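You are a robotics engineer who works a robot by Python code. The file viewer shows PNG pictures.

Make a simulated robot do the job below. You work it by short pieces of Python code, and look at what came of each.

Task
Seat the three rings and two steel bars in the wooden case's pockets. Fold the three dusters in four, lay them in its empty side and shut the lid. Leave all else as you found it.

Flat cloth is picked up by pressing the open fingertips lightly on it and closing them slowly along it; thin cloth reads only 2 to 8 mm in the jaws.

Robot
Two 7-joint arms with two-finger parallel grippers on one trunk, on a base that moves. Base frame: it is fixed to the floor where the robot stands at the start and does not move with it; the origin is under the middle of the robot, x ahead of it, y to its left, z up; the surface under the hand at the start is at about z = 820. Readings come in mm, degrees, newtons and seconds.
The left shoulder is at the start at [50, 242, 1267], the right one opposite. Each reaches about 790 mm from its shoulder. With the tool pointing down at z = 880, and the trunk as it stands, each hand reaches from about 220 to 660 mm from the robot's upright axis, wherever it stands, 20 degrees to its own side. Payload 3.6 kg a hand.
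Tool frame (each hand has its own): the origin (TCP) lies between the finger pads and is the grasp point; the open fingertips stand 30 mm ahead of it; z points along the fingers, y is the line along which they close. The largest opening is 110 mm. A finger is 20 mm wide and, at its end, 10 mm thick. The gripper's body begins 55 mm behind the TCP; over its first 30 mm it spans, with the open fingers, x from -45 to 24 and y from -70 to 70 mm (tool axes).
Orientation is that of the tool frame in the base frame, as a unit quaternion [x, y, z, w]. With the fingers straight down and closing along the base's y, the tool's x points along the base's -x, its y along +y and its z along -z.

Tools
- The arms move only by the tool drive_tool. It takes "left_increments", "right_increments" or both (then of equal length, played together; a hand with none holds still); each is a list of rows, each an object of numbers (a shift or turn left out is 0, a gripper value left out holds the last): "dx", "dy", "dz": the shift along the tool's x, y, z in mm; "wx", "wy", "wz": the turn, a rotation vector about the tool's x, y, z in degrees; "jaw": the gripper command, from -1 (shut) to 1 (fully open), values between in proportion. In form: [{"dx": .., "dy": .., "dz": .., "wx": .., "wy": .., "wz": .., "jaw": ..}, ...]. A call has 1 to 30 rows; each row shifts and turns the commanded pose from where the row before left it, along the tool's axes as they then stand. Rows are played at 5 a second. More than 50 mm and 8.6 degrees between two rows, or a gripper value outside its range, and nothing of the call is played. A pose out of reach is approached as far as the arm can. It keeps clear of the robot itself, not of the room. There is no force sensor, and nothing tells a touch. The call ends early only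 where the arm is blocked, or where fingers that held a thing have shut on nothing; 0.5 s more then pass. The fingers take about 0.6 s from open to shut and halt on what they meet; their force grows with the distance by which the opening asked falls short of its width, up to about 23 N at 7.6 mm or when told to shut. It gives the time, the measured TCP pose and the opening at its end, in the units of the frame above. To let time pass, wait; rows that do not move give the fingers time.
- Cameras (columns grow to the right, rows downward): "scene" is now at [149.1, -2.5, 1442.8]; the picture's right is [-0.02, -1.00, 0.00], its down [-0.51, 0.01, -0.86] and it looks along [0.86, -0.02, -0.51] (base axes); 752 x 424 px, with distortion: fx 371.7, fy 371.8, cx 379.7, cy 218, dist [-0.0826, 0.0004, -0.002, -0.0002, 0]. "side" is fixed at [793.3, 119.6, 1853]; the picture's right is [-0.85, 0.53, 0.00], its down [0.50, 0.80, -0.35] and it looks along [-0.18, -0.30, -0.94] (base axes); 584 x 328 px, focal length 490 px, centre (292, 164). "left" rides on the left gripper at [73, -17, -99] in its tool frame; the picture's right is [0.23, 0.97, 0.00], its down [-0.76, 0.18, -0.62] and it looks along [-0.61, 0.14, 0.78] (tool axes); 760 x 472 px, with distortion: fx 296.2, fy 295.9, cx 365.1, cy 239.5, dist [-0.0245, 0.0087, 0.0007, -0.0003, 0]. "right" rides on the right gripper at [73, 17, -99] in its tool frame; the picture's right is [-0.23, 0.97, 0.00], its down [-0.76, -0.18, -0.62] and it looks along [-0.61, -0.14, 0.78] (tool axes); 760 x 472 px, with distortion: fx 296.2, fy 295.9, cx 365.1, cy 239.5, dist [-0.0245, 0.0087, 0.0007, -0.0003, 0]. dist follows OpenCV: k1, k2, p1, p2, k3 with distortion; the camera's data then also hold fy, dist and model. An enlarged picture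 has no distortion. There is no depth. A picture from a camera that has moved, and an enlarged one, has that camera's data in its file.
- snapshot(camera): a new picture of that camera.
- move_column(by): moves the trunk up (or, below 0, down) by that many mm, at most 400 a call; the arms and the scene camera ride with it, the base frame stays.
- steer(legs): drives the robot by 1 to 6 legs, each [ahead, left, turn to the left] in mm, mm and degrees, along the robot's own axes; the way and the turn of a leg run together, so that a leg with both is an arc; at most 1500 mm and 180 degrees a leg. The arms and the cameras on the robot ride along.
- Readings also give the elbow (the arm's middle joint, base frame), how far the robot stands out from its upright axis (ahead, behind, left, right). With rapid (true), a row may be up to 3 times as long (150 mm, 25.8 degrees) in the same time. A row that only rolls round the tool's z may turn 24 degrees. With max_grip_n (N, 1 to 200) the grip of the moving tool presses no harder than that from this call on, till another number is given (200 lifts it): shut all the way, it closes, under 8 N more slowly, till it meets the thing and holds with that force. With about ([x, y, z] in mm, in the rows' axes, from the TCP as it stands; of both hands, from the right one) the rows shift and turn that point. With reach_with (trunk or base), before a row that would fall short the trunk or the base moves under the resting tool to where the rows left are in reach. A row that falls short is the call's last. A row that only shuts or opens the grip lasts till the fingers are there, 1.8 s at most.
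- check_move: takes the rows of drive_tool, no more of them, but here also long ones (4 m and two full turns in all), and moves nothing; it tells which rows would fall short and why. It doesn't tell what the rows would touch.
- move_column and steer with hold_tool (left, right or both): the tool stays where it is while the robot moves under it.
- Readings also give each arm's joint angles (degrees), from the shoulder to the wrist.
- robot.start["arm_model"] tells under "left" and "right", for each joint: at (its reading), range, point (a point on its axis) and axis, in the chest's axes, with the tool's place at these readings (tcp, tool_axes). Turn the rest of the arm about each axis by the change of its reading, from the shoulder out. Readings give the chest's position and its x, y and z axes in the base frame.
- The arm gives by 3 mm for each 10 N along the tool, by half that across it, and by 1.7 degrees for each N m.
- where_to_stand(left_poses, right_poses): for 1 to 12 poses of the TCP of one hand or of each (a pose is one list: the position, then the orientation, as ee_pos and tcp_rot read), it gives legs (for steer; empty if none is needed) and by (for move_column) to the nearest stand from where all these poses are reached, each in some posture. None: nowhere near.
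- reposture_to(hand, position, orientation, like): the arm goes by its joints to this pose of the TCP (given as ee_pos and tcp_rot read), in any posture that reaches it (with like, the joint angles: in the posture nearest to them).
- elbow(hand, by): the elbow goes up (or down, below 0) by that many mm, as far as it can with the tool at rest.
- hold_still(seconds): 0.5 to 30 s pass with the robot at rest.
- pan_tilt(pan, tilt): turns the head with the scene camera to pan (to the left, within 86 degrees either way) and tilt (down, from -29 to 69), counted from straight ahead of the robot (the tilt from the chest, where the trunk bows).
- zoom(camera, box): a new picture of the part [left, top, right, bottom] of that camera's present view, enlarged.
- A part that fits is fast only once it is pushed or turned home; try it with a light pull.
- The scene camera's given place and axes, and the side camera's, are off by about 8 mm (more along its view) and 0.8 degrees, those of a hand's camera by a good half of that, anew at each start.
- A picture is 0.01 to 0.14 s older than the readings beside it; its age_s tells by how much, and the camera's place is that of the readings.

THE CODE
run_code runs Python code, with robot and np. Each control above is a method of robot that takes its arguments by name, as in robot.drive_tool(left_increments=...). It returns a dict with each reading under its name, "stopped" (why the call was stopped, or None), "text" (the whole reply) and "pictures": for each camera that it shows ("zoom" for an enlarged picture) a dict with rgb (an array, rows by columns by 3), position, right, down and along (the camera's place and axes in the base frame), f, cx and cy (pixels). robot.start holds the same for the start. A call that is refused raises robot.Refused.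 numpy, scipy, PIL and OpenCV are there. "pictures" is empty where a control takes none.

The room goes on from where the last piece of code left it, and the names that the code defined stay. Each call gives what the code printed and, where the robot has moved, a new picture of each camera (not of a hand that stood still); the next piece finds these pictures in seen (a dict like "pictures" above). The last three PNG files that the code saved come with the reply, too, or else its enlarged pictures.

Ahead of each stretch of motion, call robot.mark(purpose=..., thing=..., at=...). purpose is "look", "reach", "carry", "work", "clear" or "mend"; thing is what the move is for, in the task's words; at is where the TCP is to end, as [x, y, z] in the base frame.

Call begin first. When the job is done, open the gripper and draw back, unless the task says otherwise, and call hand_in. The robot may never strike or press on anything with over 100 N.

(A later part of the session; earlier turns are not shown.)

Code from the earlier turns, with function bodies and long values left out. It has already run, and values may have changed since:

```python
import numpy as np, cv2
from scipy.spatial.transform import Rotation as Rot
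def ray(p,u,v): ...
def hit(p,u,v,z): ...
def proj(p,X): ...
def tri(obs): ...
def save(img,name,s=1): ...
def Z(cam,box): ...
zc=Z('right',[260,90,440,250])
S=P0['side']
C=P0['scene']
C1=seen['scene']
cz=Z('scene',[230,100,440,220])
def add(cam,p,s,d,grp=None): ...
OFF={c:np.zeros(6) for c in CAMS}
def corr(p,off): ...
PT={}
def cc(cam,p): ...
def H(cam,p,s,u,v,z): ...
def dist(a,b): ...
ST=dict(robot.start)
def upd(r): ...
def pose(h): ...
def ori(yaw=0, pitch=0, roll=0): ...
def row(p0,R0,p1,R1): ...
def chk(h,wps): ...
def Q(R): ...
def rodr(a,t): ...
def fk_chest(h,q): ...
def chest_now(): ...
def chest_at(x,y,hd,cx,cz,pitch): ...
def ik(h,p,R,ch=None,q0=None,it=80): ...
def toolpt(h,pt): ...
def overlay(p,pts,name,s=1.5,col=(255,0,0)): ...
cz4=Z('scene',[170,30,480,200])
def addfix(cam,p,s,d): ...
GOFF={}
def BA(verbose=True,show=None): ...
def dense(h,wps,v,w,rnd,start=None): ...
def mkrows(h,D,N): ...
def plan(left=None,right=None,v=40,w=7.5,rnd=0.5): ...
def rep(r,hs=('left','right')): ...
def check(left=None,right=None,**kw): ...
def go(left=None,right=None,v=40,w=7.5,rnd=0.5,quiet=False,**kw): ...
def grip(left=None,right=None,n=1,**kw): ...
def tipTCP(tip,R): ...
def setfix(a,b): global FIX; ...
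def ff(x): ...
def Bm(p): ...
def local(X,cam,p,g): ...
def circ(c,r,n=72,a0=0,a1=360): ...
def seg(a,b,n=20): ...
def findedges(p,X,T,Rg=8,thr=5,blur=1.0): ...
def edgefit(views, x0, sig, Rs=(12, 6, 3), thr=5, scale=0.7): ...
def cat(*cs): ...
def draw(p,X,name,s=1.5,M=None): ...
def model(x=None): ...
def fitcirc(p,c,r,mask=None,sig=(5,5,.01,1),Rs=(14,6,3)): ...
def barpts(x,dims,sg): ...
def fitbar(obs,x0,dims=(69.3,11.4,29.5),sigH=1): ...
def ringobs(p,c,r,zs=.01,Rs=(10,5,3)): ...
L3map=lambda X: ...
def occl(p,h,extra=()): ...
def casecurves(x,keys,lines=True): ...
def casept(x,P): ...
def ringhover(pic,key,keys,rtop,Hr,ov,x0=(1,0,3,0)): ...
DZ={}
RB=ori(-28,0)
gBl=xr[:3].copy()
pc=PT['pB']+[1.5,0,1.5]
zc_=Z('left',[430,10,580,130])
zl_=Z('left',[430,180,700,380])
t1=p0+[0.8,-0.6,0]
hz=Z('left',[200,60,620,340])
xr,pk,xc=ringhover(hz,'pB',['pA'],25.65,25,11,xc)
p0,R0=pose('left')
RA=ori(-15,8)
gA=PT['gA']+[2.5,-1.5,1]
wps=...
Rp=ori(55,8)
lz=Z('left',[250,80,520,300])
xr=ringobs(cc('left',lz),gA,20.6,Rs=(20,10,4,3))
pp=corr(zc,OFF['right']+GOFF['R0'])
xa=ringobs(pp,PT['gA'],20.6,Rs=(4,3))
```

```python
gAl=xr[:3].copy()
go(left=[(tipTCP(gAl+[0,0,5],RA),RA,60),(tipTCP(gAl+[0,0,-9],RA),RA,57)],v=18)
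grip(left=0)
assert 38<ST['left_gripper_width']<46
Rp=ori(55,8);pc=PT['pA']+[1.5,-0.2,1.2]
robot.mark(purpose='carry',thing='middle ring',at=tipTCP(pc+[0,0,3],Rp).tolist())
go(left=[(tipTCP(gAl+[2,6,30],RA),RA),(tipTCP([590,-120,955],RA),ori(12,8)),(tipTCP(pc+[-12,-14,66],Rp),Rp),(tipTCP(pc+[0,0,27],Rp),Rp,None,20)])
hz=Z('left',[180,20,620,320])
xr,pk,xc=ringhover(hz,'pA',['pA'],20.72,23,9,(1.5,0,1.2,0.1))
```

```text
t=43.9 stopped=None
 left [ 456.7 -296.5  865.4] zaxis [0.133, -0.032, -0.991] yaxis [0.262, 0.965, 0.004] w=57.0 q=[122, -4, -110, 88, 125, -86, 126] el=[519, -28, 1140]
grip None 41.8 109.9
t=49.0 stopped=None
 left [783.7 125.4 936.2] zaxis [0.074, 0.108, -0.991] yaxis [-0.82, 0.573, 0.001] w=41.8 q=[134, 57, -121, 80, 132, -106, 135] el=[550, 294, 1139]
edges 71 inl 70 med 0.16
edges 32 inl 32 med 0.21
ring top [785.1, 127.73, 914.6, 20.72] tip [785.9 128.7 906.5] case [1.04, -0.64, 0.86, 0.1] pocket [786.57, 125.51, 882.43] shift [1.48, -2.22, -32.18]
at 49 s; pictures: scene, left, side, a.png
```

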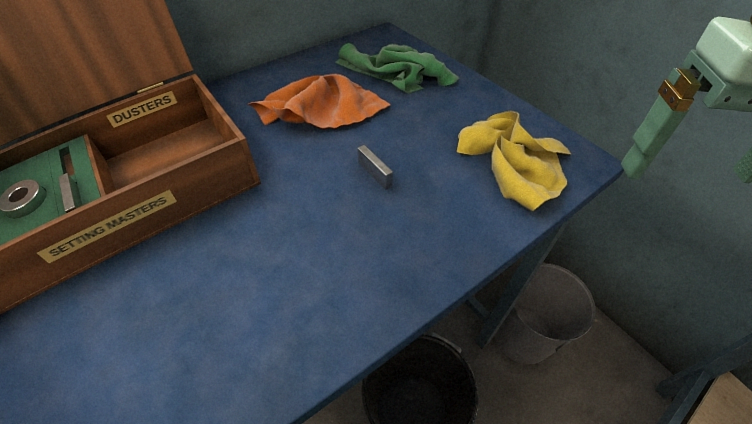

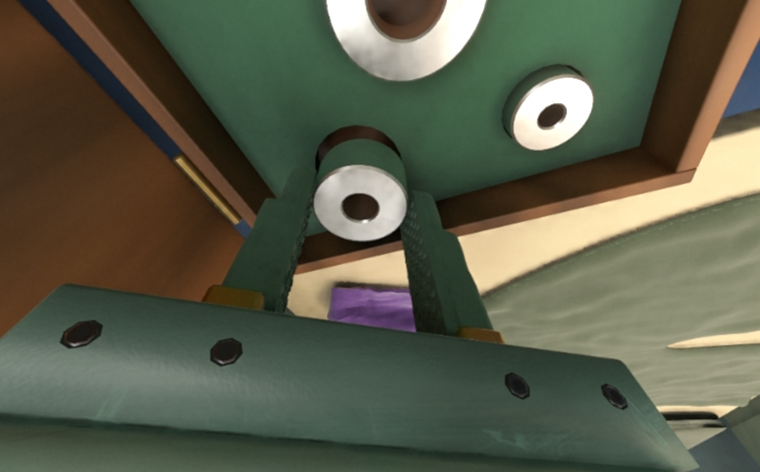

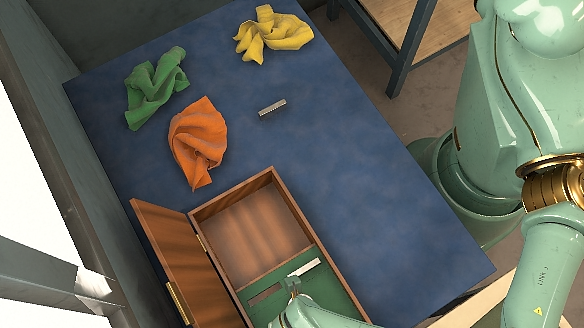

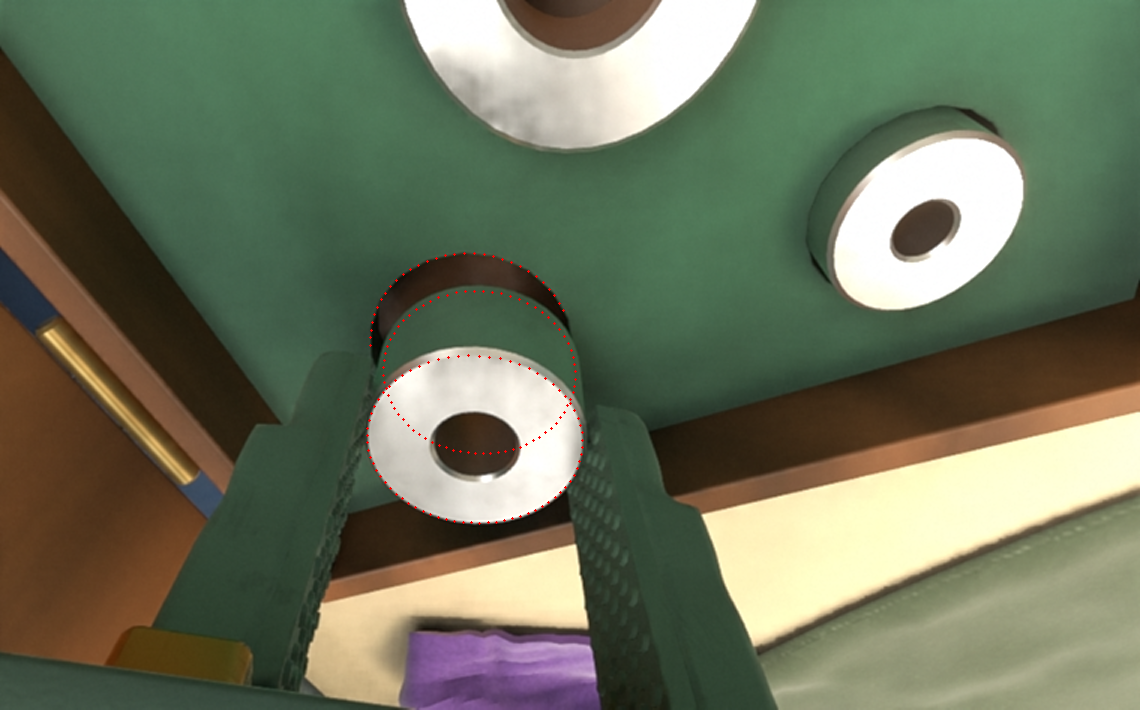

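```python
xcC=fitcirc(cc('left',hz),[699.2,127.0,893.0],15.05,sig=(5,5,3,.01),Rs=(15,6,3));print(np.round(xcC,2).tolist())
print('pocket A by ring C',xcC[:3]-[699.17,127.04,893.04]+casept([1.6,-0.23,1.09,0.14],PT['pA']))
```

```text
edges 69 inl 69 med 0.22
[698.83, 126.02, 893.65, 15.05]
pocket A by ring C [786.8 124.9 883.3]
at 49 s; pictures: none, as the robot has not moved
```

```python
p0,R0=pose('left');t1=p0+[1.55,-2.5,0]
go(left=[(t1+[0,0,-3],R0,None,2.5),(t1+[0,0,-19.5],R0,None,5)],rnd=0.3);print('target',t1+[0,0,-19.5])
hz=Z('left',[180,20,620,320])
xr=fitcirc(cc('left',hz),toolpt('left',[0,0,30])+[-.8,-1,8],20.72,sig=(5,5,3,.01),Rs=(6,4,3));print(xr,toolpt('left',[0,0,30]))
save(hz['rgb'],'a.png',1.5)
```

```text
t=50.8 stopped=None
 left [785.2 122.2 917.4] zaxis [0.074, 0.108, -0.991] yaxis [-0.82, 0.573, 0.001] w=41.8 q=[131, 57, -121, 80, 130, -103, 135] el=[554, 292, 1132]
target [785.2 122.9 916.7]
edges 70 inl 70 med 0.15
[786.7 124.7 895.6  20.7] [787.4 125.5 887.7]
at 51 s; pictures: scene, left, side, a.png
```

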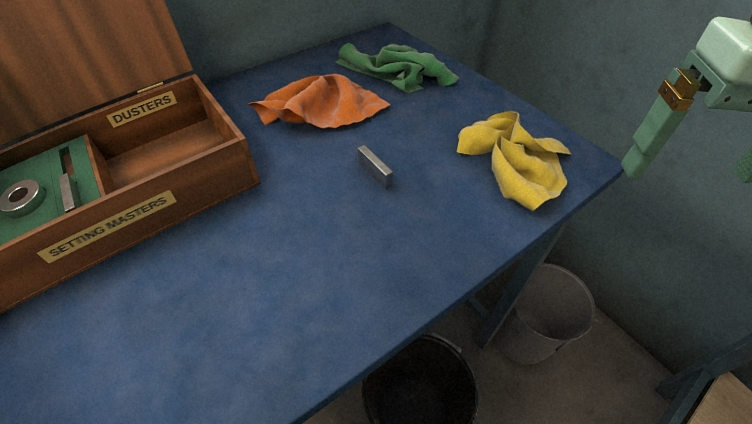

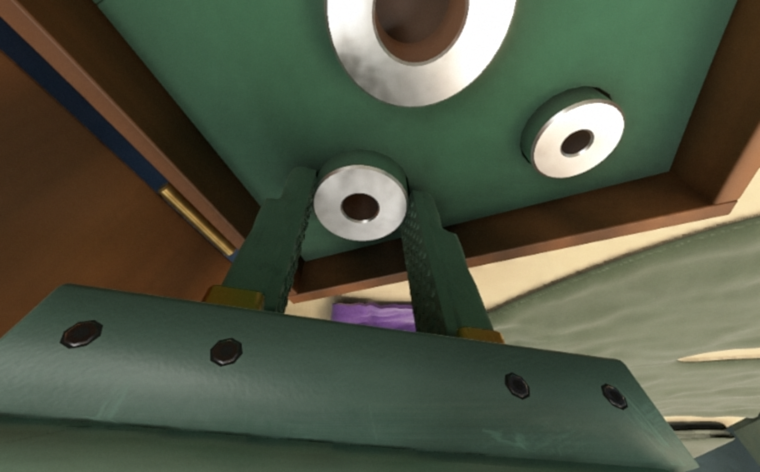

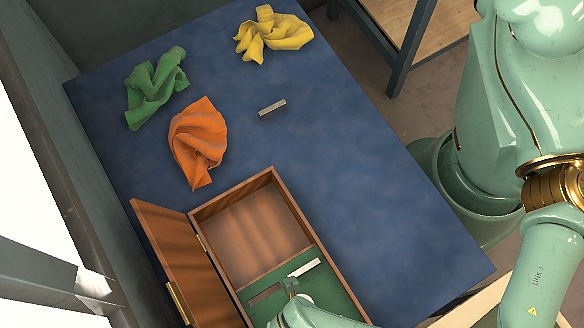

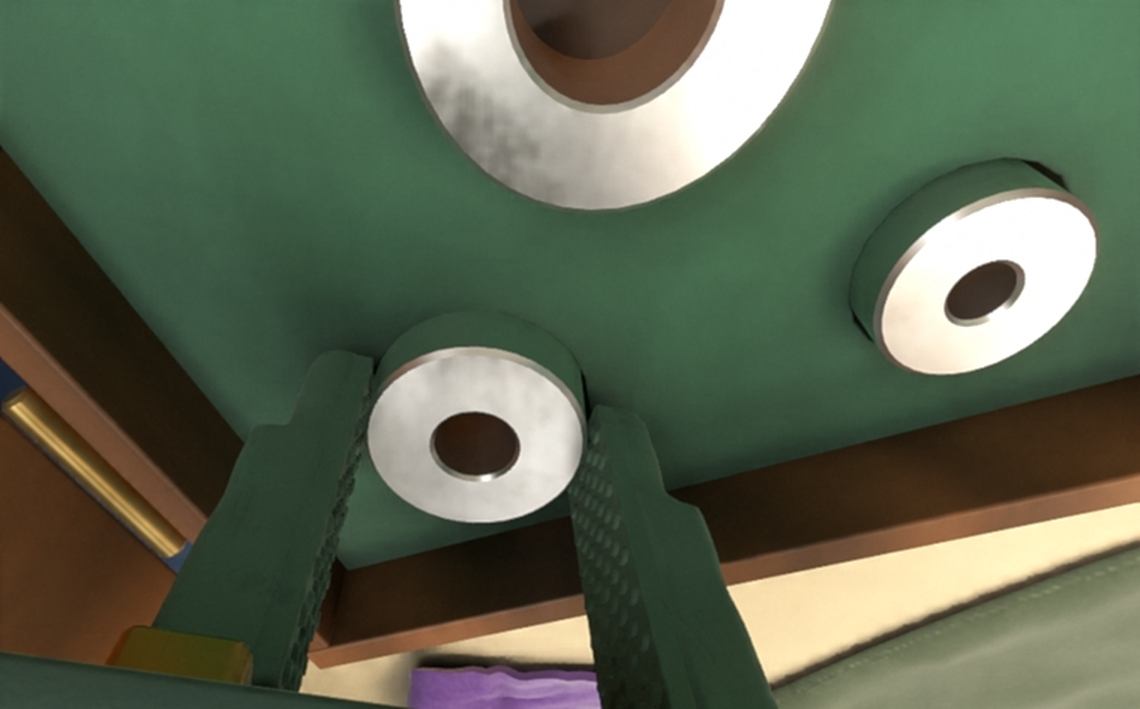

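```python
Rc=np.mean([PT[k] for k in('RA','RB','RC','RD')],0);d=PT['RB']+PT['RC']-PT['RA']-PT['RD'];ywR=np.degrees(np.arctan2(d[1],d[0]));print(Rc,ywR,np.linalg.norm(d)/2)
Rc1=Rc+[3.4,-0.9,1];RR=ori(ywR,12)
p0,R0=pose('left')
wps=[(p0+[-2,-2,52],R0,50),(tipTCP([660,-100,955],RR),ori(25,10),40),(tipTCP(Rc1+[2,25,80],RR),RR,40),(tipTCP(Rc1+[0,0,22],RR),RR,40,25)]
Rp=ori(-0.5,12)
t=check(left=wps+[(tipTCP(Rc1+[0,0,-12],RR),),(tipTCP(Rc1+[0,0,40],RR),),(tipTCP([620,-220,960],RR),),(tipTCP([780,0,950],Rp),Rp),(tipTCP([790,6,885],Rp),)])
assert 'every row' in t
robot.mark(purpose='clear',thing='middle ring',at=(p0+[0,0,52]).tolist())
grip(left=49)
robot.mark(purpose='reach',thing='right steel bar',at=tipTCP(Rc1+[0,0,-12],RR).tolist())
go(left=wps)
lz=Z('left',[260,70,480,270]);save(lz['rgb'],'a.png',1.5)
```

```text
[ 558.1 -350.7  849.5] -2.0177189570076006 69.21499429936685
34 rows: every row is in reach
grip None 48.8 109.9
t=55.4 stopped=None
 left [ 551.8 -350.4  900.5] zaxis [0.213, -0.006, -0.977] yaxis [0.038, 0.999, 0.002] w=40.0 q=[118, -12, -106, 56, 128, -99, 122] el=[496, -61, 1117]
at 55 s; pictures: scene, left, side, a.png
```

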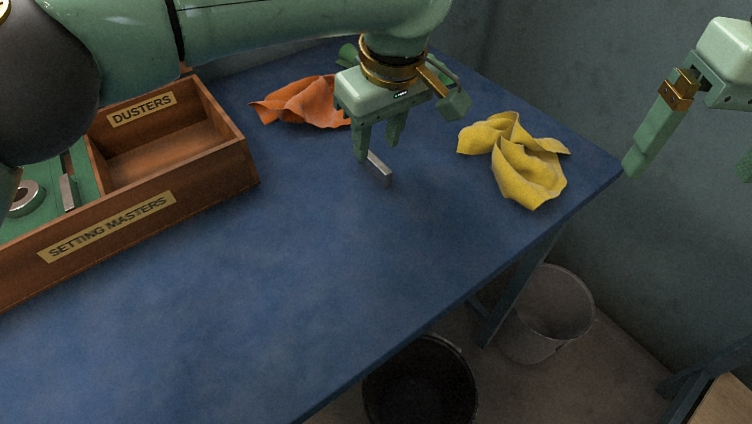

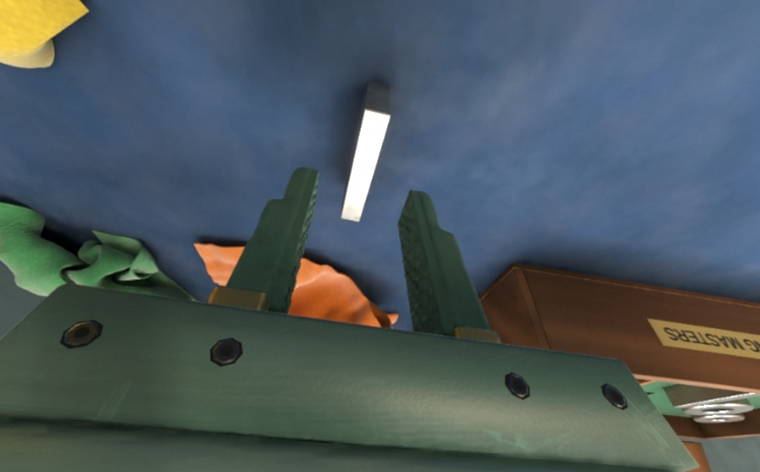

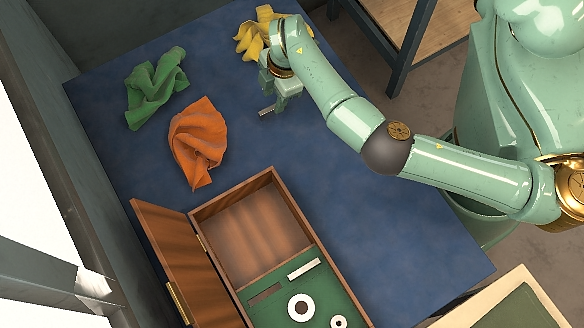

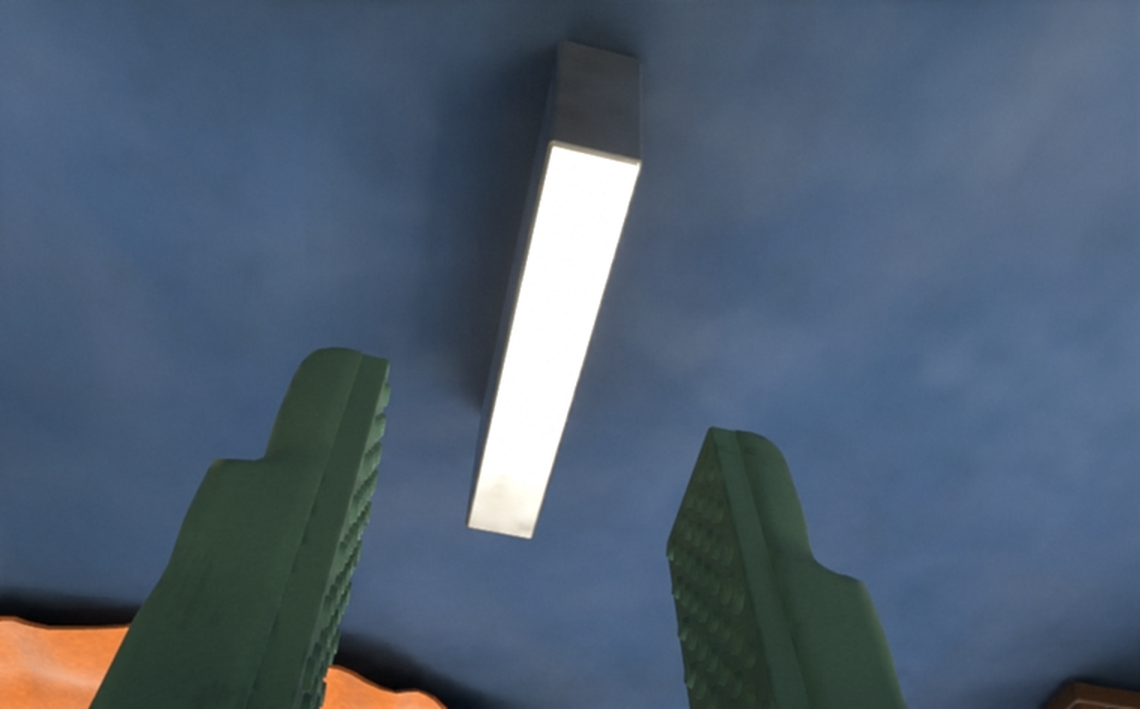

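```python
DZ['g_l1']=Z('left',[0,185,230,310]);save(DZ['g_l1']['rgb'],'b.png',1.5)
p=cc('left',lz)
xb=fitbar([(p,1.5,(-1,-1,0),(550,140)),(p,1.5,(-1,1,0),(642,161)),(p,1.5,(-1,-1,-1),(560,40)),(p,1.5,(-1,1,-1),(639,57)),(p,1.5,(1,1,0),(532,539)),(p,1.5,(1,-1,0),(467,527))],np.r_[Rc1,ywR,0,0],dims=(69.3,11.4,28.5))
print(np.round(xb,2).tolist())
Rc2=xb[:3].copy();RR=ori(xb[3],12)
go(left=[(tipTCP(Rc2+[0,0,6],RR),RR,30),(tipTCP(Rc2+[0,0,-12],RR),RR,26)],v=18)
grip(left=0)
assert 9<ST['left_gripper_width']<14
sfl=np.mean([PT[k] for k in('sfBL','sfBR','sfFL','sfFR')],0)+[1.5,0,1.2];print(sfl)
robot.mark(purpose='carry',thing='right steel bar',at=tipTCP(sfl+[0,0,5],Rp).tolist())
go(left=[(tipTCP(Rc2+[0,3,35],RR),RR),(tipTCP([610,-240,962],RR),RR),(tipTCP(sfl+[-10,-14,72],Rp),Rp),(tipTCP(sfl+[0,0,33],Rp),Rp,None,20)])
hz=Z('left',[250,20,620,300]);save(hz['rgb'],'a.png',1.5)
hz2=Z('left',[320,70,440,170]);save(hz2['rgb'],'c.png',1.5)
```

```text
res [ 0.2  0.  -0.2  0.  -0.2 -0.6  0.3  0.9  0.1 -0.3 -0.1 -0.1 -0.9  0.1
  0.9  0.6 -0.3 -0.2  0.5]
[559.7, -351.31, 852.25, -1.59, -0.22, -0.06, 28.8]
t=56.5 stopped=None
 left [ 554.  -351.3  869.7] zaxis [0.209, -0.011, -0.978] yaxis [0.031, 1.0, -0.005] w=26.6 q=[114, -12, -107, 55, 124, -96, 122] el=[498, -63, 1098]
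grip None 11.5 109.9
[790.7   6.  882.7]
t=61.0 stopped=None
 left [784.9   6.1 944.7] zaxis [0.207, -0.005, -0.978] yaxis [0.006, 1.0, -0.003] w=11.5 q=[120, 48, -100, 81, 122, -104, 92] el=[576, 242, 1116]
at 61 s; pictures: scene, left, side, b.png, a.png, c.png
```

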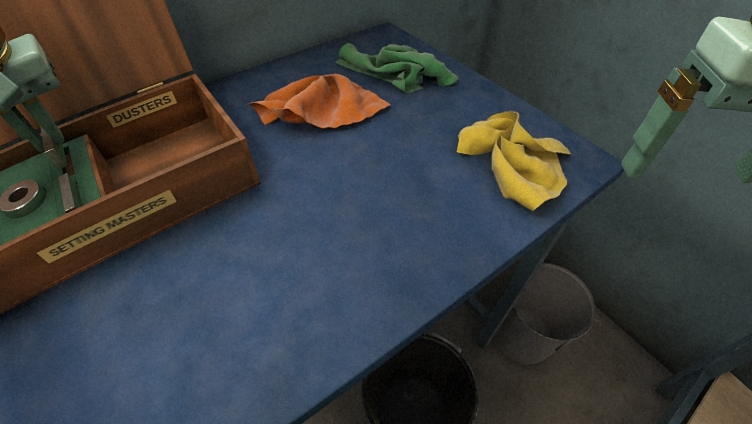

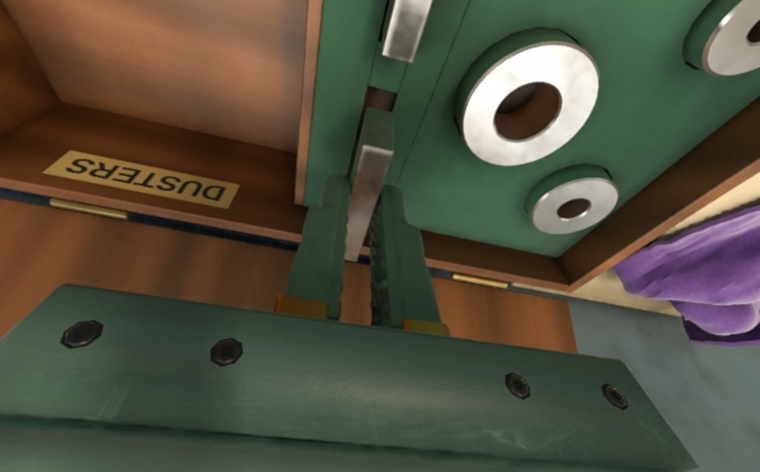

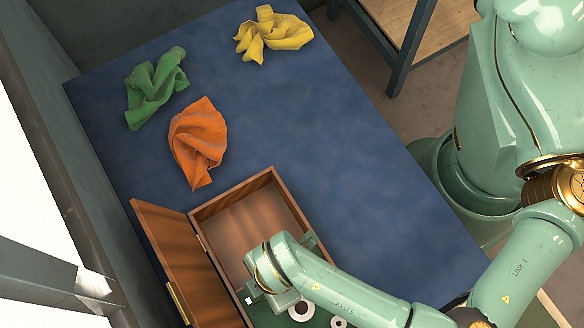

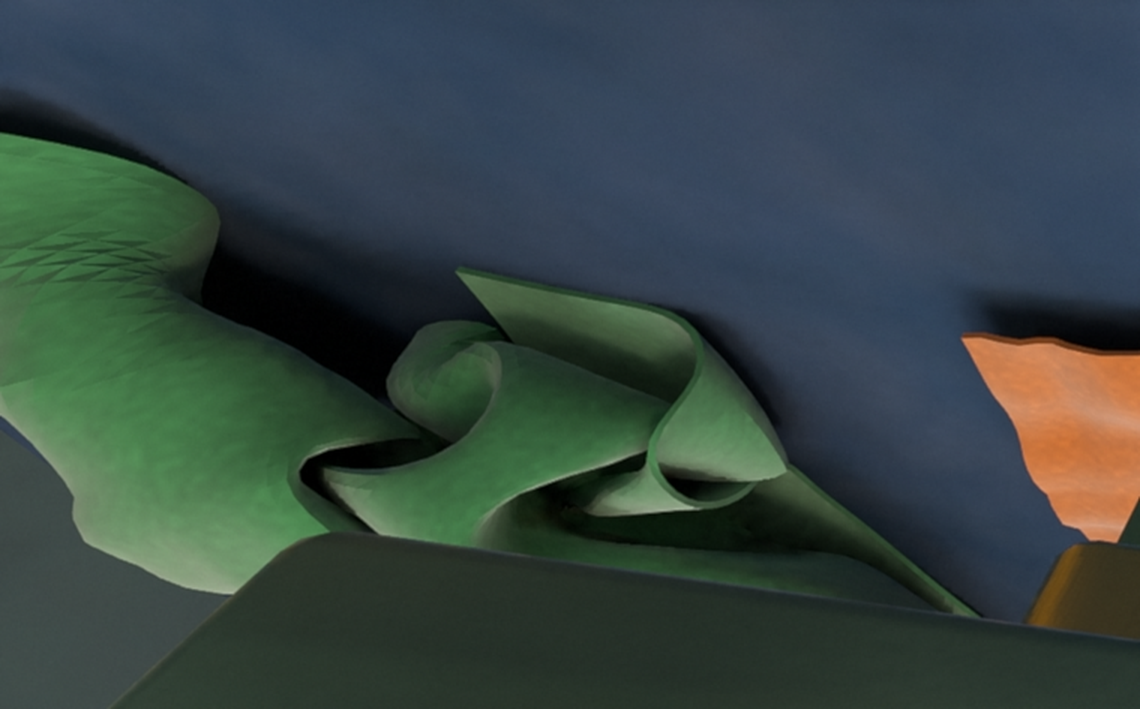

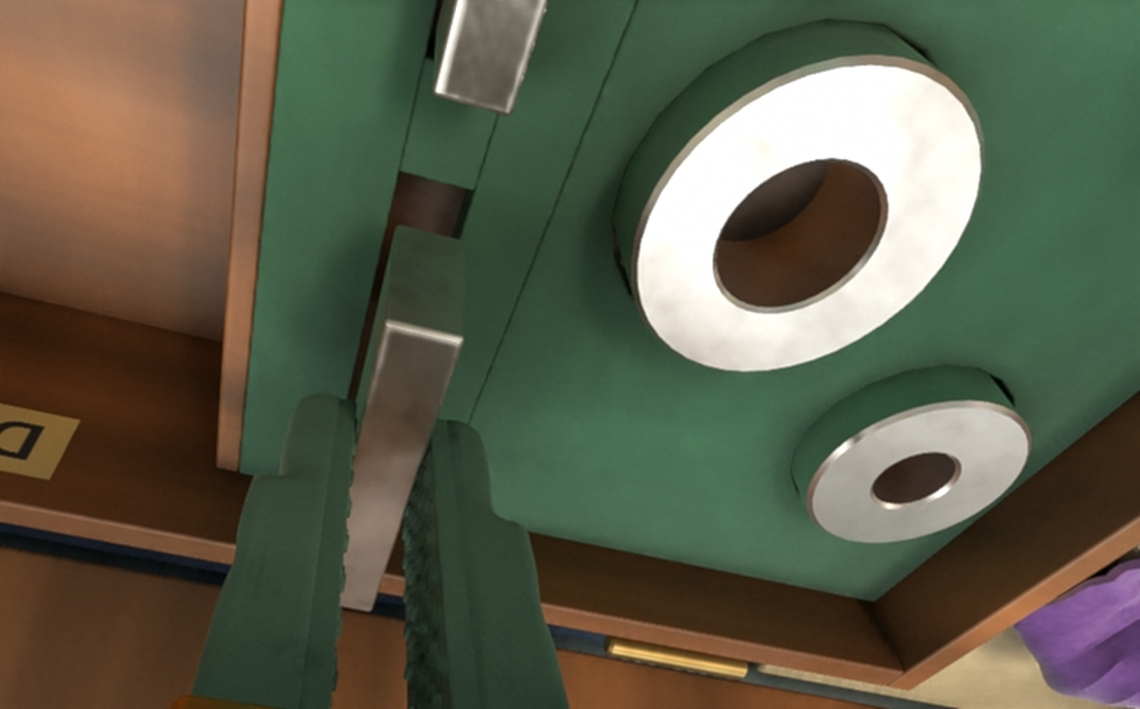

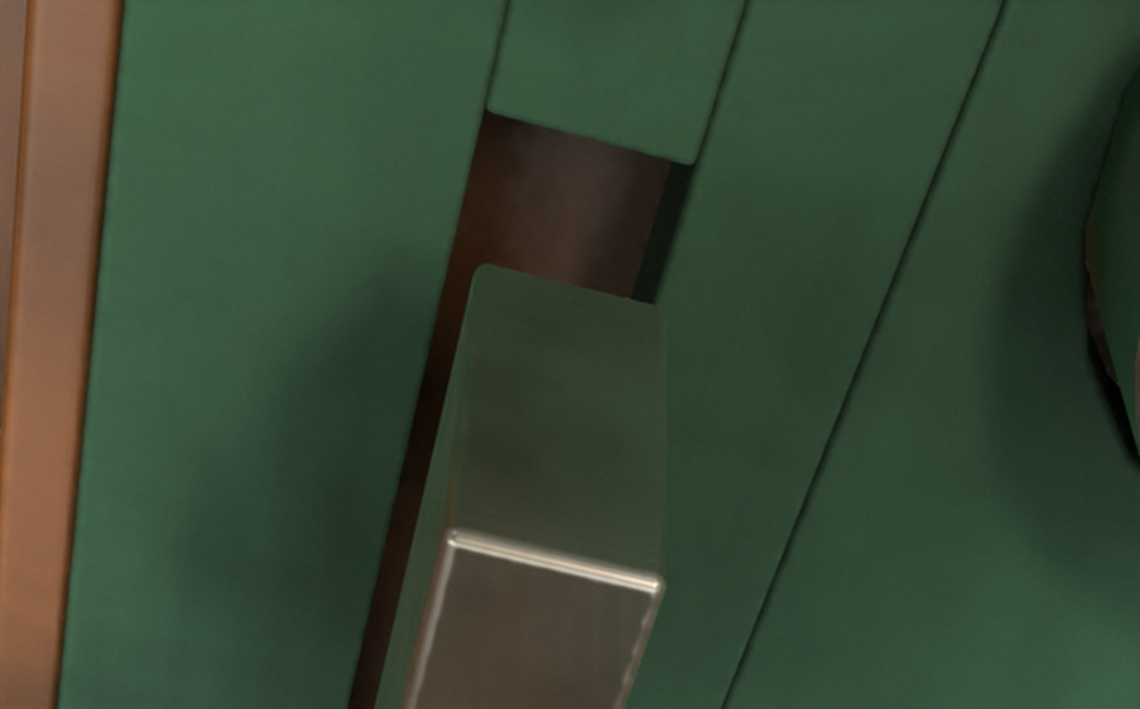

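```python
p=cc('left',hz);p2=cc('left',hz2);tip=toolpt('left',[0,0,30]);print('tip',tip)
xb=fitbar([(p2,1.5,(-1,-1,0),(446,528)),(p2,1.5,(-1,1,0),(667,579)),(p2,1.5,(-1,-1,-1),(475,260)),(p2,1.5,(-1,1,-1),(664,307)),(p,1.5,(1,1,0),(372,612))],np.r_[tip+[0,0,12.5],-0.2,0,0],dims=(69.3,11.4,28.5),sigH=.5)
print(np.round(xb,2).tolist());print('bar bottom',barpts(xb,(69.3,11.4,xb[6]),[(-1,1,-1),(-1,-1,-1),(1,1,-1),(1,-1,-1)]))
print('B',np.round(fitcirc(p,[744.3,65.2,896.7],25.65,sig=(5,5,3,.01),Rs=(15,6,3)),2).tolist())
print('A',np.round(fitcirc(p,[786.7,125,895],20.72,sig=(5,5,3,.01),Rs=(15,6,3)),2).tolist())
for zl in(882.5,884):
    print(zl,'FR',H('left',hz2,1.5,486,109,zl),'FL',H('left',hz2,1.5,695,166,zl),'edge',H('left',hz2,1.5,349,705,zl),'corner',H('left',hz,1.5,875,601,zl),'seam',H('left',hz,1.5,636,0,zl),H('left',hz,1.5,469,421,zl),'div',H('left',hz,1.5,282,0,zl),H('left',hz,1.5,240,471,zl))
print(PT['sfFL'],PT['sfFR'],PT['sfBL'],PT['sfBR'])
```

```text
tip [791.1   6.  915.3]
res [ 0.3  0.6 -0.  -0.4  0.5  0.4 -0.6 -0.7 -0.6  0.3 -0.6 -0.3 -0.   0.3
 -0.   0.8 -0.7]
[789.97, 5.4, 927.79, 0.01, -0.01, 0.27, 28.27]
bar bottom [[755.3  11.2 899.5]
 [755.3  -0.2 899.5]
 [824.6  11.2 899.5]
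 [824.6  -0.2 899.5]]
edges 72 inl 72 med 0.23
B [743.78, 65.68, 896.84, 25.65]
edges 71 inl 71 med 0.19
A [786.84, 125.4, 894.9, 20.72]
882.5 FR [753.8  -0.6 882.5] FL [754.1  13.2 882.5] edge [801.2  -1.2 882.5] corner [839.7 162.7 882.5] seam [721.8  28.4 882.5] [805.1  27.7 882.5] div [733.8 -23.7 882.5] [835.7 -24.4 882.5]
884 FR [753.2  -0.7 884. ] FL [753.5  13.  884. ] edge [800.1  -1.3 884. ] corner [838.1 160.9 884. ] seam [721.5  28.1 884. ] [804.   27.3 884. ] div [733.4 -23.5 884. ] [834.2 -24.2 884. ]
[753.4  13.2 881.5] [753.   -0.3 881.5] [825.4  12.2 881.5] [825.   -1.4 881.5]
at 61 s; pictures: none, as the robot has not moved
```

```python
p0,R0=pose('left');R1=Rot.from_euler('z',-0.6,degrees=True)*R0
t1=p0+[0,0.45,0]
go(left=[(t1+[0,0,-9],R1,None,8),(t1+[0,0,-27],R1,None,5)],rnd=0.3)
print('target',t1+[0,0,-27])
lz=Z('left',[250,40,620,320]);save(lz['rgb'],'a.png',1.5)
DZ['y_s']=Z('side',[225,0,325,70]);DZ['o_s']=Z('side',[150,90,250,196]);DZ['g_s']=Z('side',[105,40,205,137])
```

```text
t=62.5 stopped=None
 left [784.6   6.1 919. ] zaxis [0.203, -0.005, -0.979] yaxis [0.014, 1.0, -0.003] w=11.5 q=[117, 49, -100, 82, 119, -100, 91] el=[577, 243, 1104]
target [784.9   6.5 917.7]
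at 63 s; pictures: scene, left, side, a.png
```

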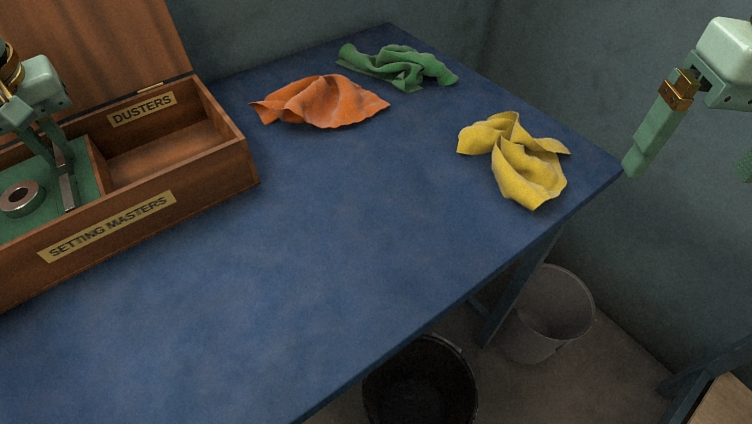

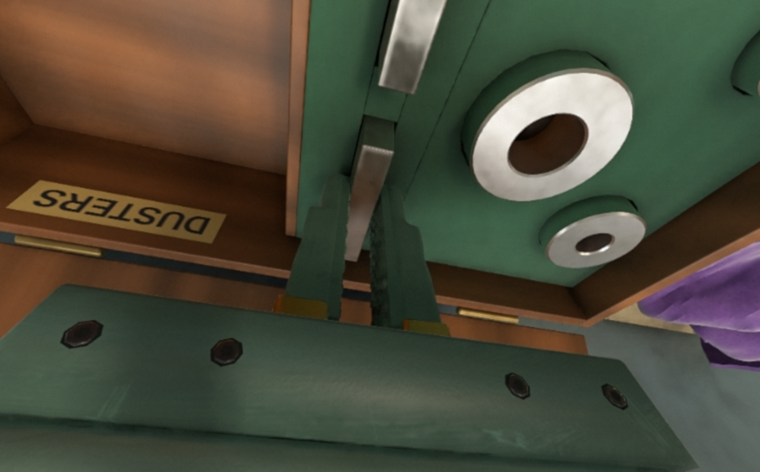

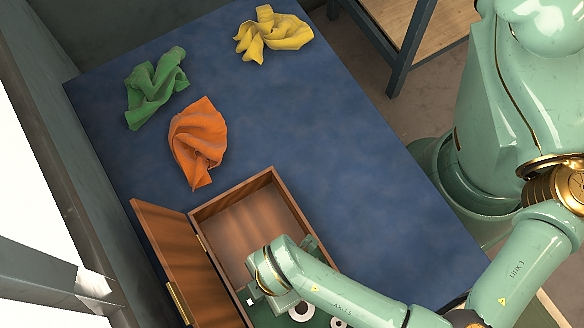

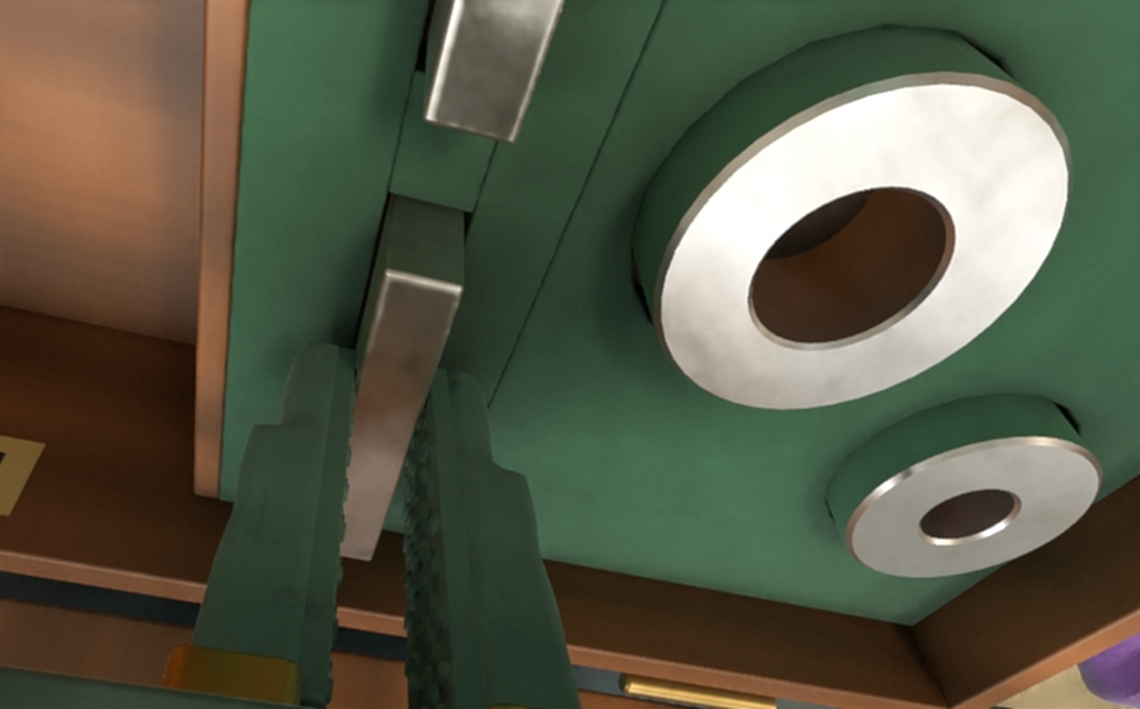

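```python
robot.mark(purpose='clear',thing='right steel bar',at=(pose('left')[0]+[0,0,55]).tolist())
grip(left=24)
save(DZ['y_s']['rgb'],'a.png',2);save(DZ['o_s']['rgb'],'b.png',2);save(DZ['g_s']['rgb'],'c.png',2)
```

```text
grip None 23.7 109.9
at 63 s; pictures: scene, left, side, a.png, b.png, c.png
```

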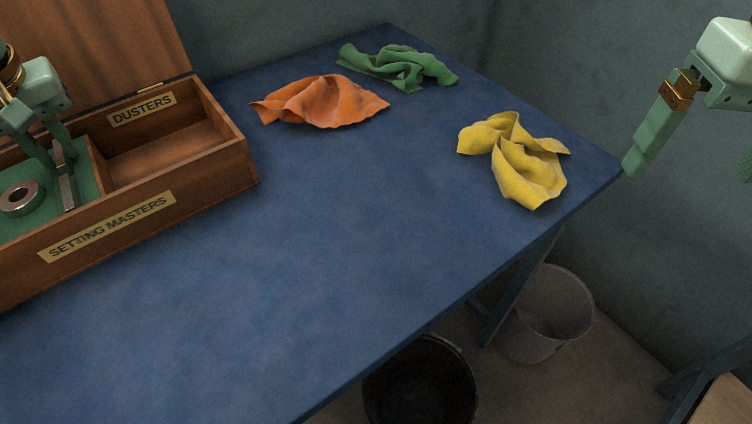

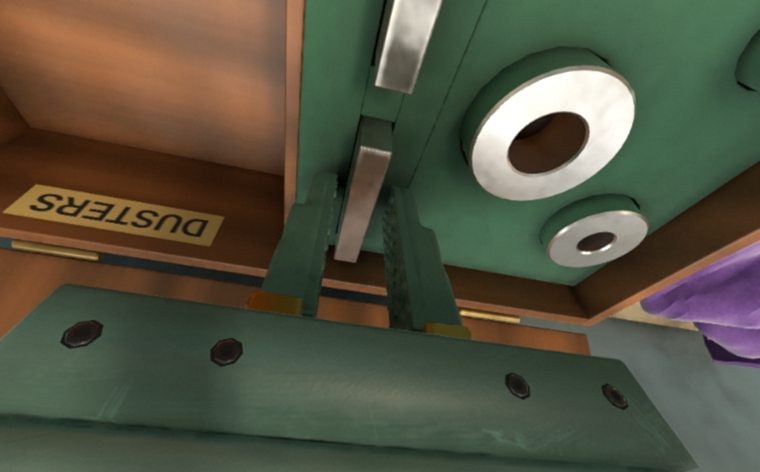

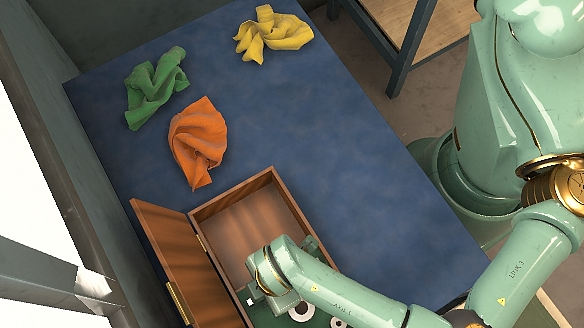

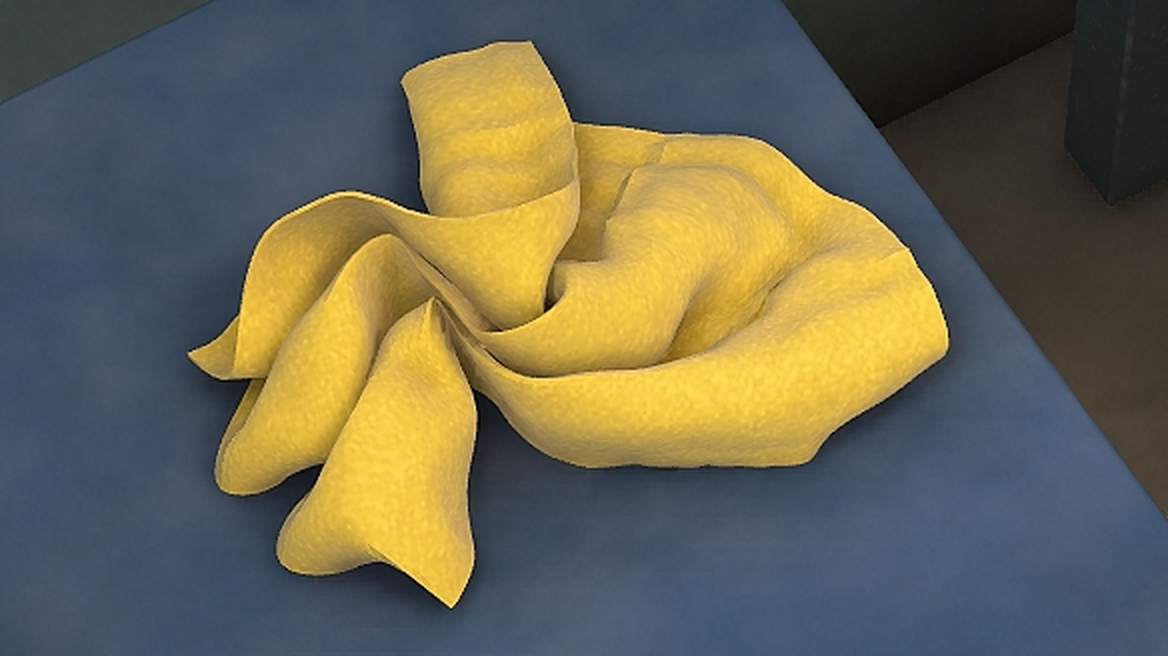

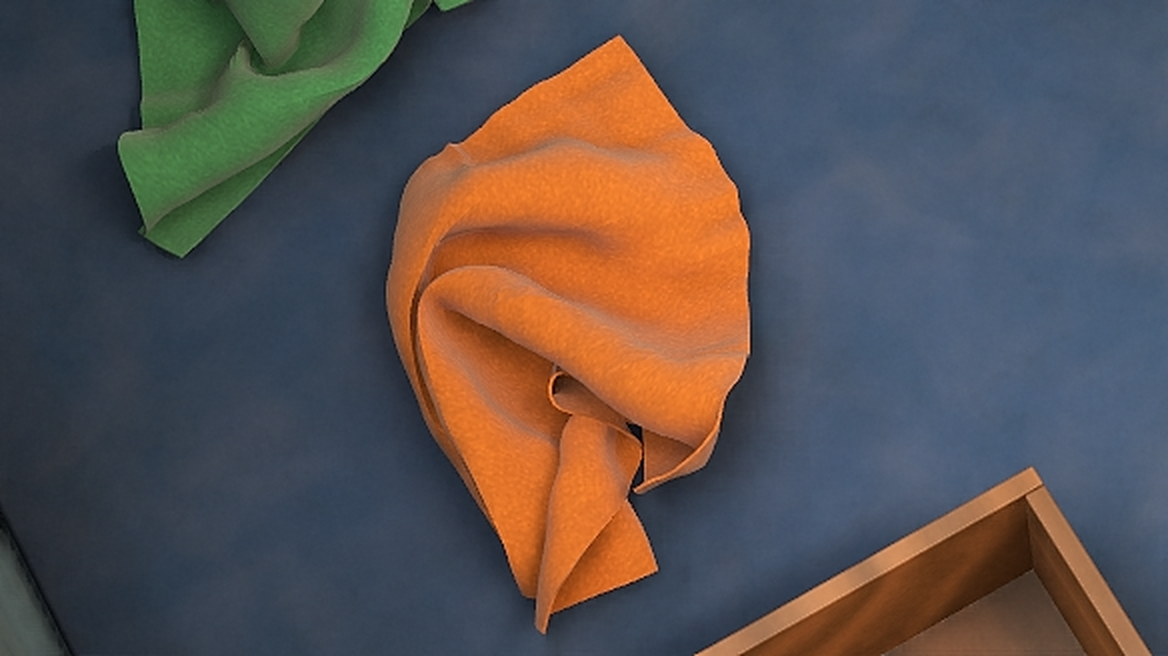

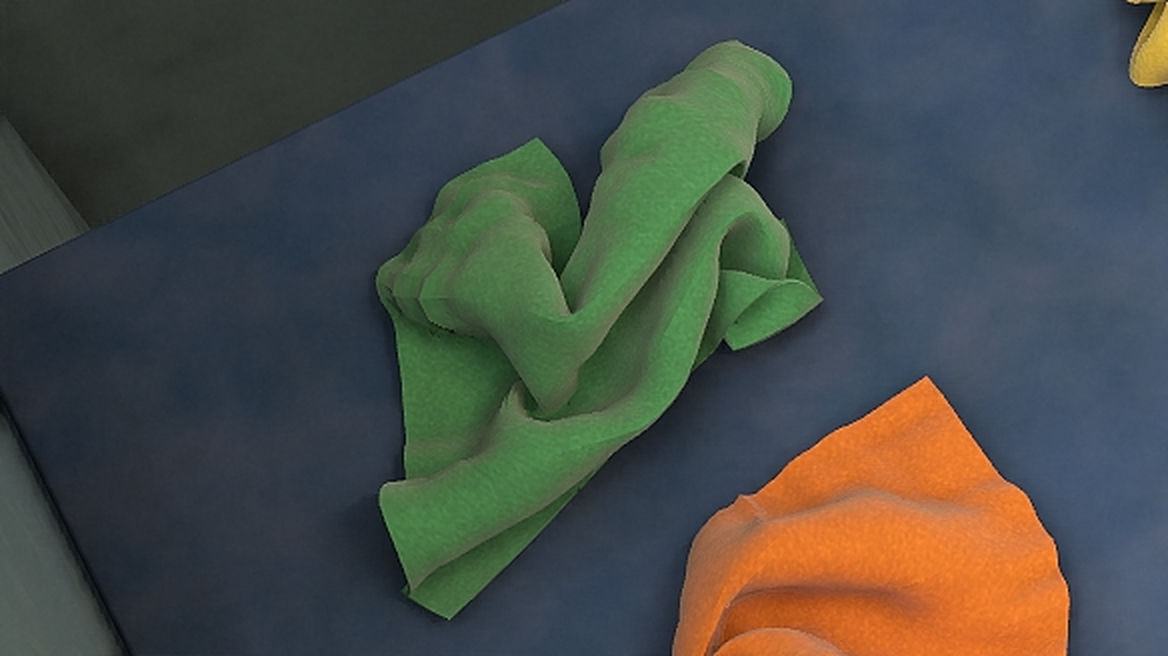

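```python
def T(*obs):
    X,e=tri([(cc(c,p),(u+.5)/s-.5,(v+.5)/s-.5) for c,p,s,u,v in obs]);return X,e
os_,oc=('side',DZ['o_s'],2),('scene',DZ['o_sc1'],1.5)
pts=[((619,36),(1014,492)),((694,131),(833,531)),((749,240),(660,537)),((748,355),(497,508)),((712,452),(340,312)),((636,491),(216,268)),((543,633),(43,207)),((657,571),(110,368)),((455,143),(822,304))]
E=[]
for a,b in pts:
    X,e=T(os_+a,oc+b);E.append(X);print(a,X,e)
print(sum(dist(E[i],E[i+1]) for i in range(5)))
ys,yc,yr=('side',DZ['y_s'],2),('scene',DZ['y_sc2'],1.5),('right',DZ['y_r1'],1.5)
print('Y1',T(ys+(453,607),yc+(236,294),yr+(868,503)))
print('Y2',T(ys+(531,42),yc+(867,302),yr+(268,390)))
print('Y4',T(ys+(947,345),yc+(649,609),yr+(527,46)))
print('Y3',H('side',DZ['y_s'],2,188,354,824))
gs,gc,gl=('side',DZ['g_s'],2),('scene',DZ['g_sc2'],1.5),('left',DZ['g_l1'],1.5)
print('G1',T(gs+(448,619),gc+(69,297)));print('G3',T(gs+(783,218),gc+(738,499),gl+(457,270)));print('G4',T(gs+(737,41),gc+(1012,420)));print('G2',H('side',DZ['g_s'],2,538,138,824))
print('G5',T(gs+(822,299),gc+(625,540),gl+(680,318)),T(gs+(732,350),gc+(502,460),gl+(787,468)))
save(DZ['o_sc2']['rgb'],'a.png',1.5);save(DZ['y_r2']['rgb'],'b.png',1.5)
```

```text
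(619, 36) [ 672.6 -472.5  828. ] [0.4, 0.4]
(694, 131) [ 667.5 -422.   826.9] [0.7, 0.7]
(749, 240) [ 670.8 -374.   828. ] [4.4, 4.4]
(748, 355) [ 692.2 -339.7  822.8] [8.5, 8.5]
(712, 452) [ 724.7 -299.3  860.4] [10.2, 10.2]
(636, 491) [ 757.5 -293.2  853.9] [0.5, 0.5]
(543, 633) [ 810.6 -269.1  839.7] [0.3, 0.3]
(657, 571) [ 764.6 -275.5  820.9] [0.6, 0.6]
(455, 143) [ 747.9 -463.   830.9] [0.1, 0.1]
237.6484933393228
Y1 (array([ 514.9, -477.6,  824.3]), [0.7, 2.4, 2.9])
Y2 (array([ 403. , -624.1,  822.3]), [1.0, 1.6, 2.4])
Y4 (array([ 364.5, -470.5,  833.1]), [2.1, 2.6, 2.7])
Y3 [ 535.7 -584.   824. ]
G1 (array([ 857.3, -477.1,  826.8]), [0.1, 0.1])
G3 (array([ 685.3, -559.7,  823. ]), [0.4, 1.4, 1.2])
G4 (array([ 665.2, -634.9,  825.4]), [0.0, 0.0])
G2 [ 746.  -637.2  824. ]
G5 (array([ 688.3, -524.1,  823.6]), [1.5, 2.0, 1.8]) (array([ 726.1, -517.2,  829.7]), [0.3, 1.6, 1.4])
at 63 s; pictures: a.png, b.png
```

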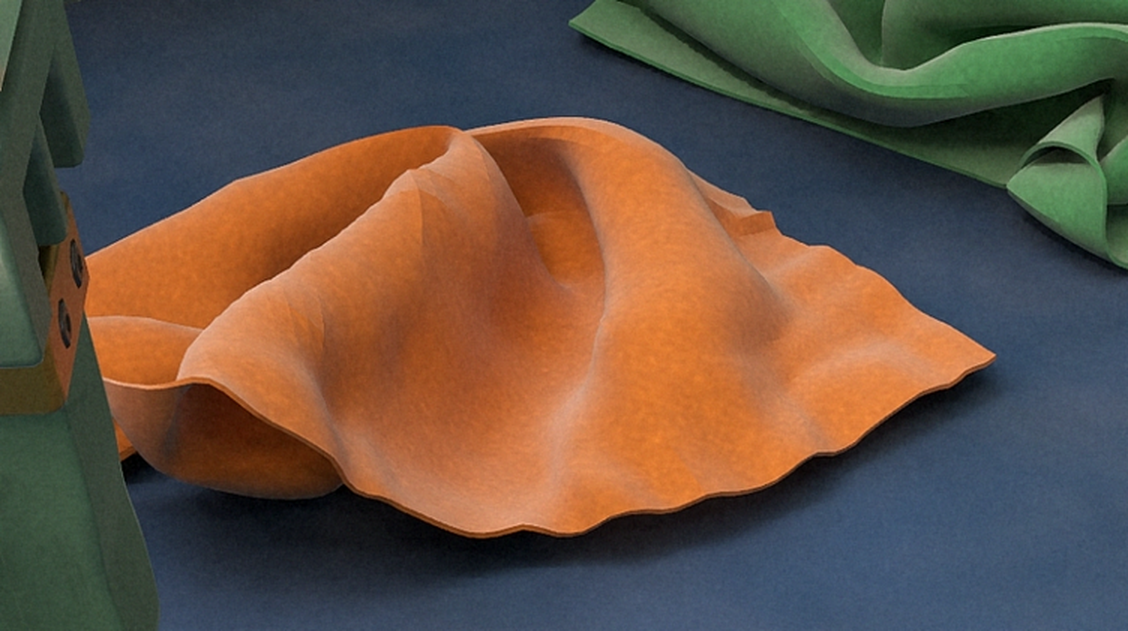

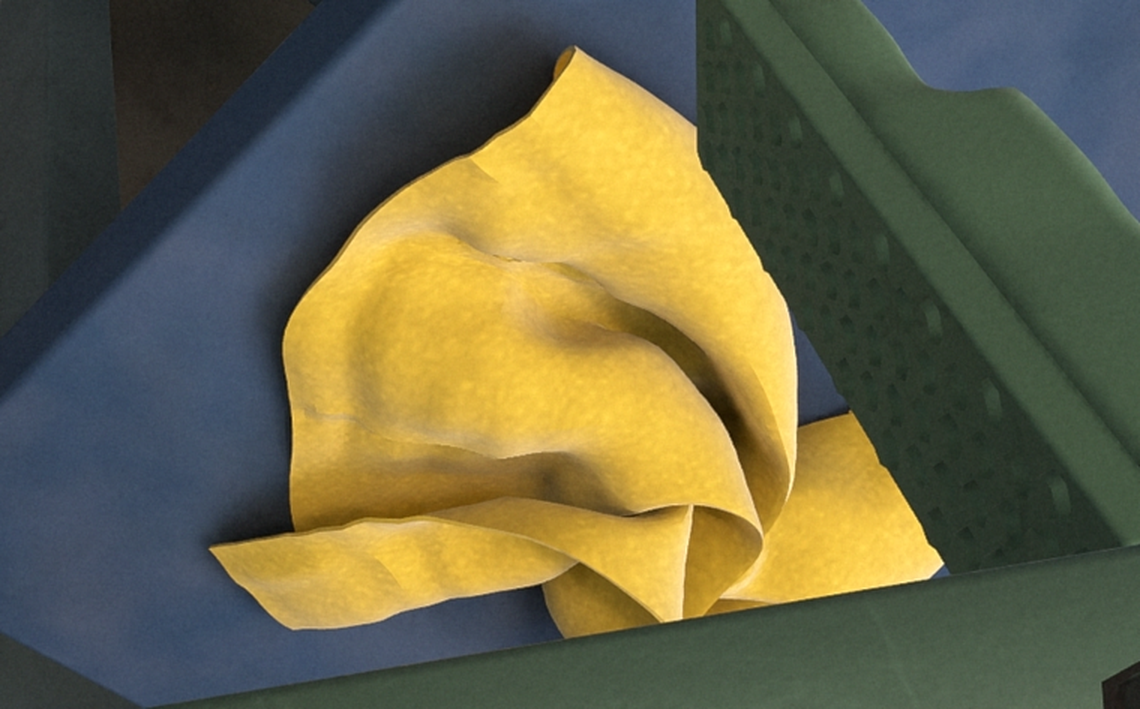

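```python
p0,R0=pose('left')
robot.mark(purpose='clear',thing='right steel bar',at=[525,0,1000])
go(left=[(p0+[-3,0,60],R0,30),([525,0,1000],ori(-30,8),36)])
robot.mark(purpose='reach',thing='orange duster',at=[745,-296,866])
r=upd(robot.steer(legs=[[0,0,26]]));rep(r);print(r['robot x, y, heading'],r['stands out'])
z=Z('side',[225,245,375,328]);save(z['rgb'],'a.png',2)
z=Z('scene',[170,55,400,185]);save(z['rgb'],'b.png',1.5)
```

```text
t=65.8 stopped=None
 left [525.3  -1.  999.8] zaxis [0.122, -0.07, -0.99] yaxis [0.496, 0.868, 0.0] w=35.5 q=[139, 57, -99, 133, 143, -109, 108] el=[539, 299, 1166]
t=67.5 stopped=None
 left [ 478.5  201.9 1000.4] zaxis [0.139, -0.009, -0.99] yaxis [0.066, 0.998, 0.001] w=35.5 q=[139, 57, -99, 133, 144, -109, 108] el=[360, 478, 1166]
 right [ 442.7 -349.1 1010.3] zaxis [0.004, 0.002, -1.0] yaxis [0.209, 0.978, 0.002] w=109.9 q=[132, 77, -90, 127, -120, 136, -167] el=[250, -545, 1108]
[62.9, 0.4, -2.0] [450.0, 310.0, 550.0, 600.0]
at 68 s; pictures: scene, right, left, side, a.png, b.png
```

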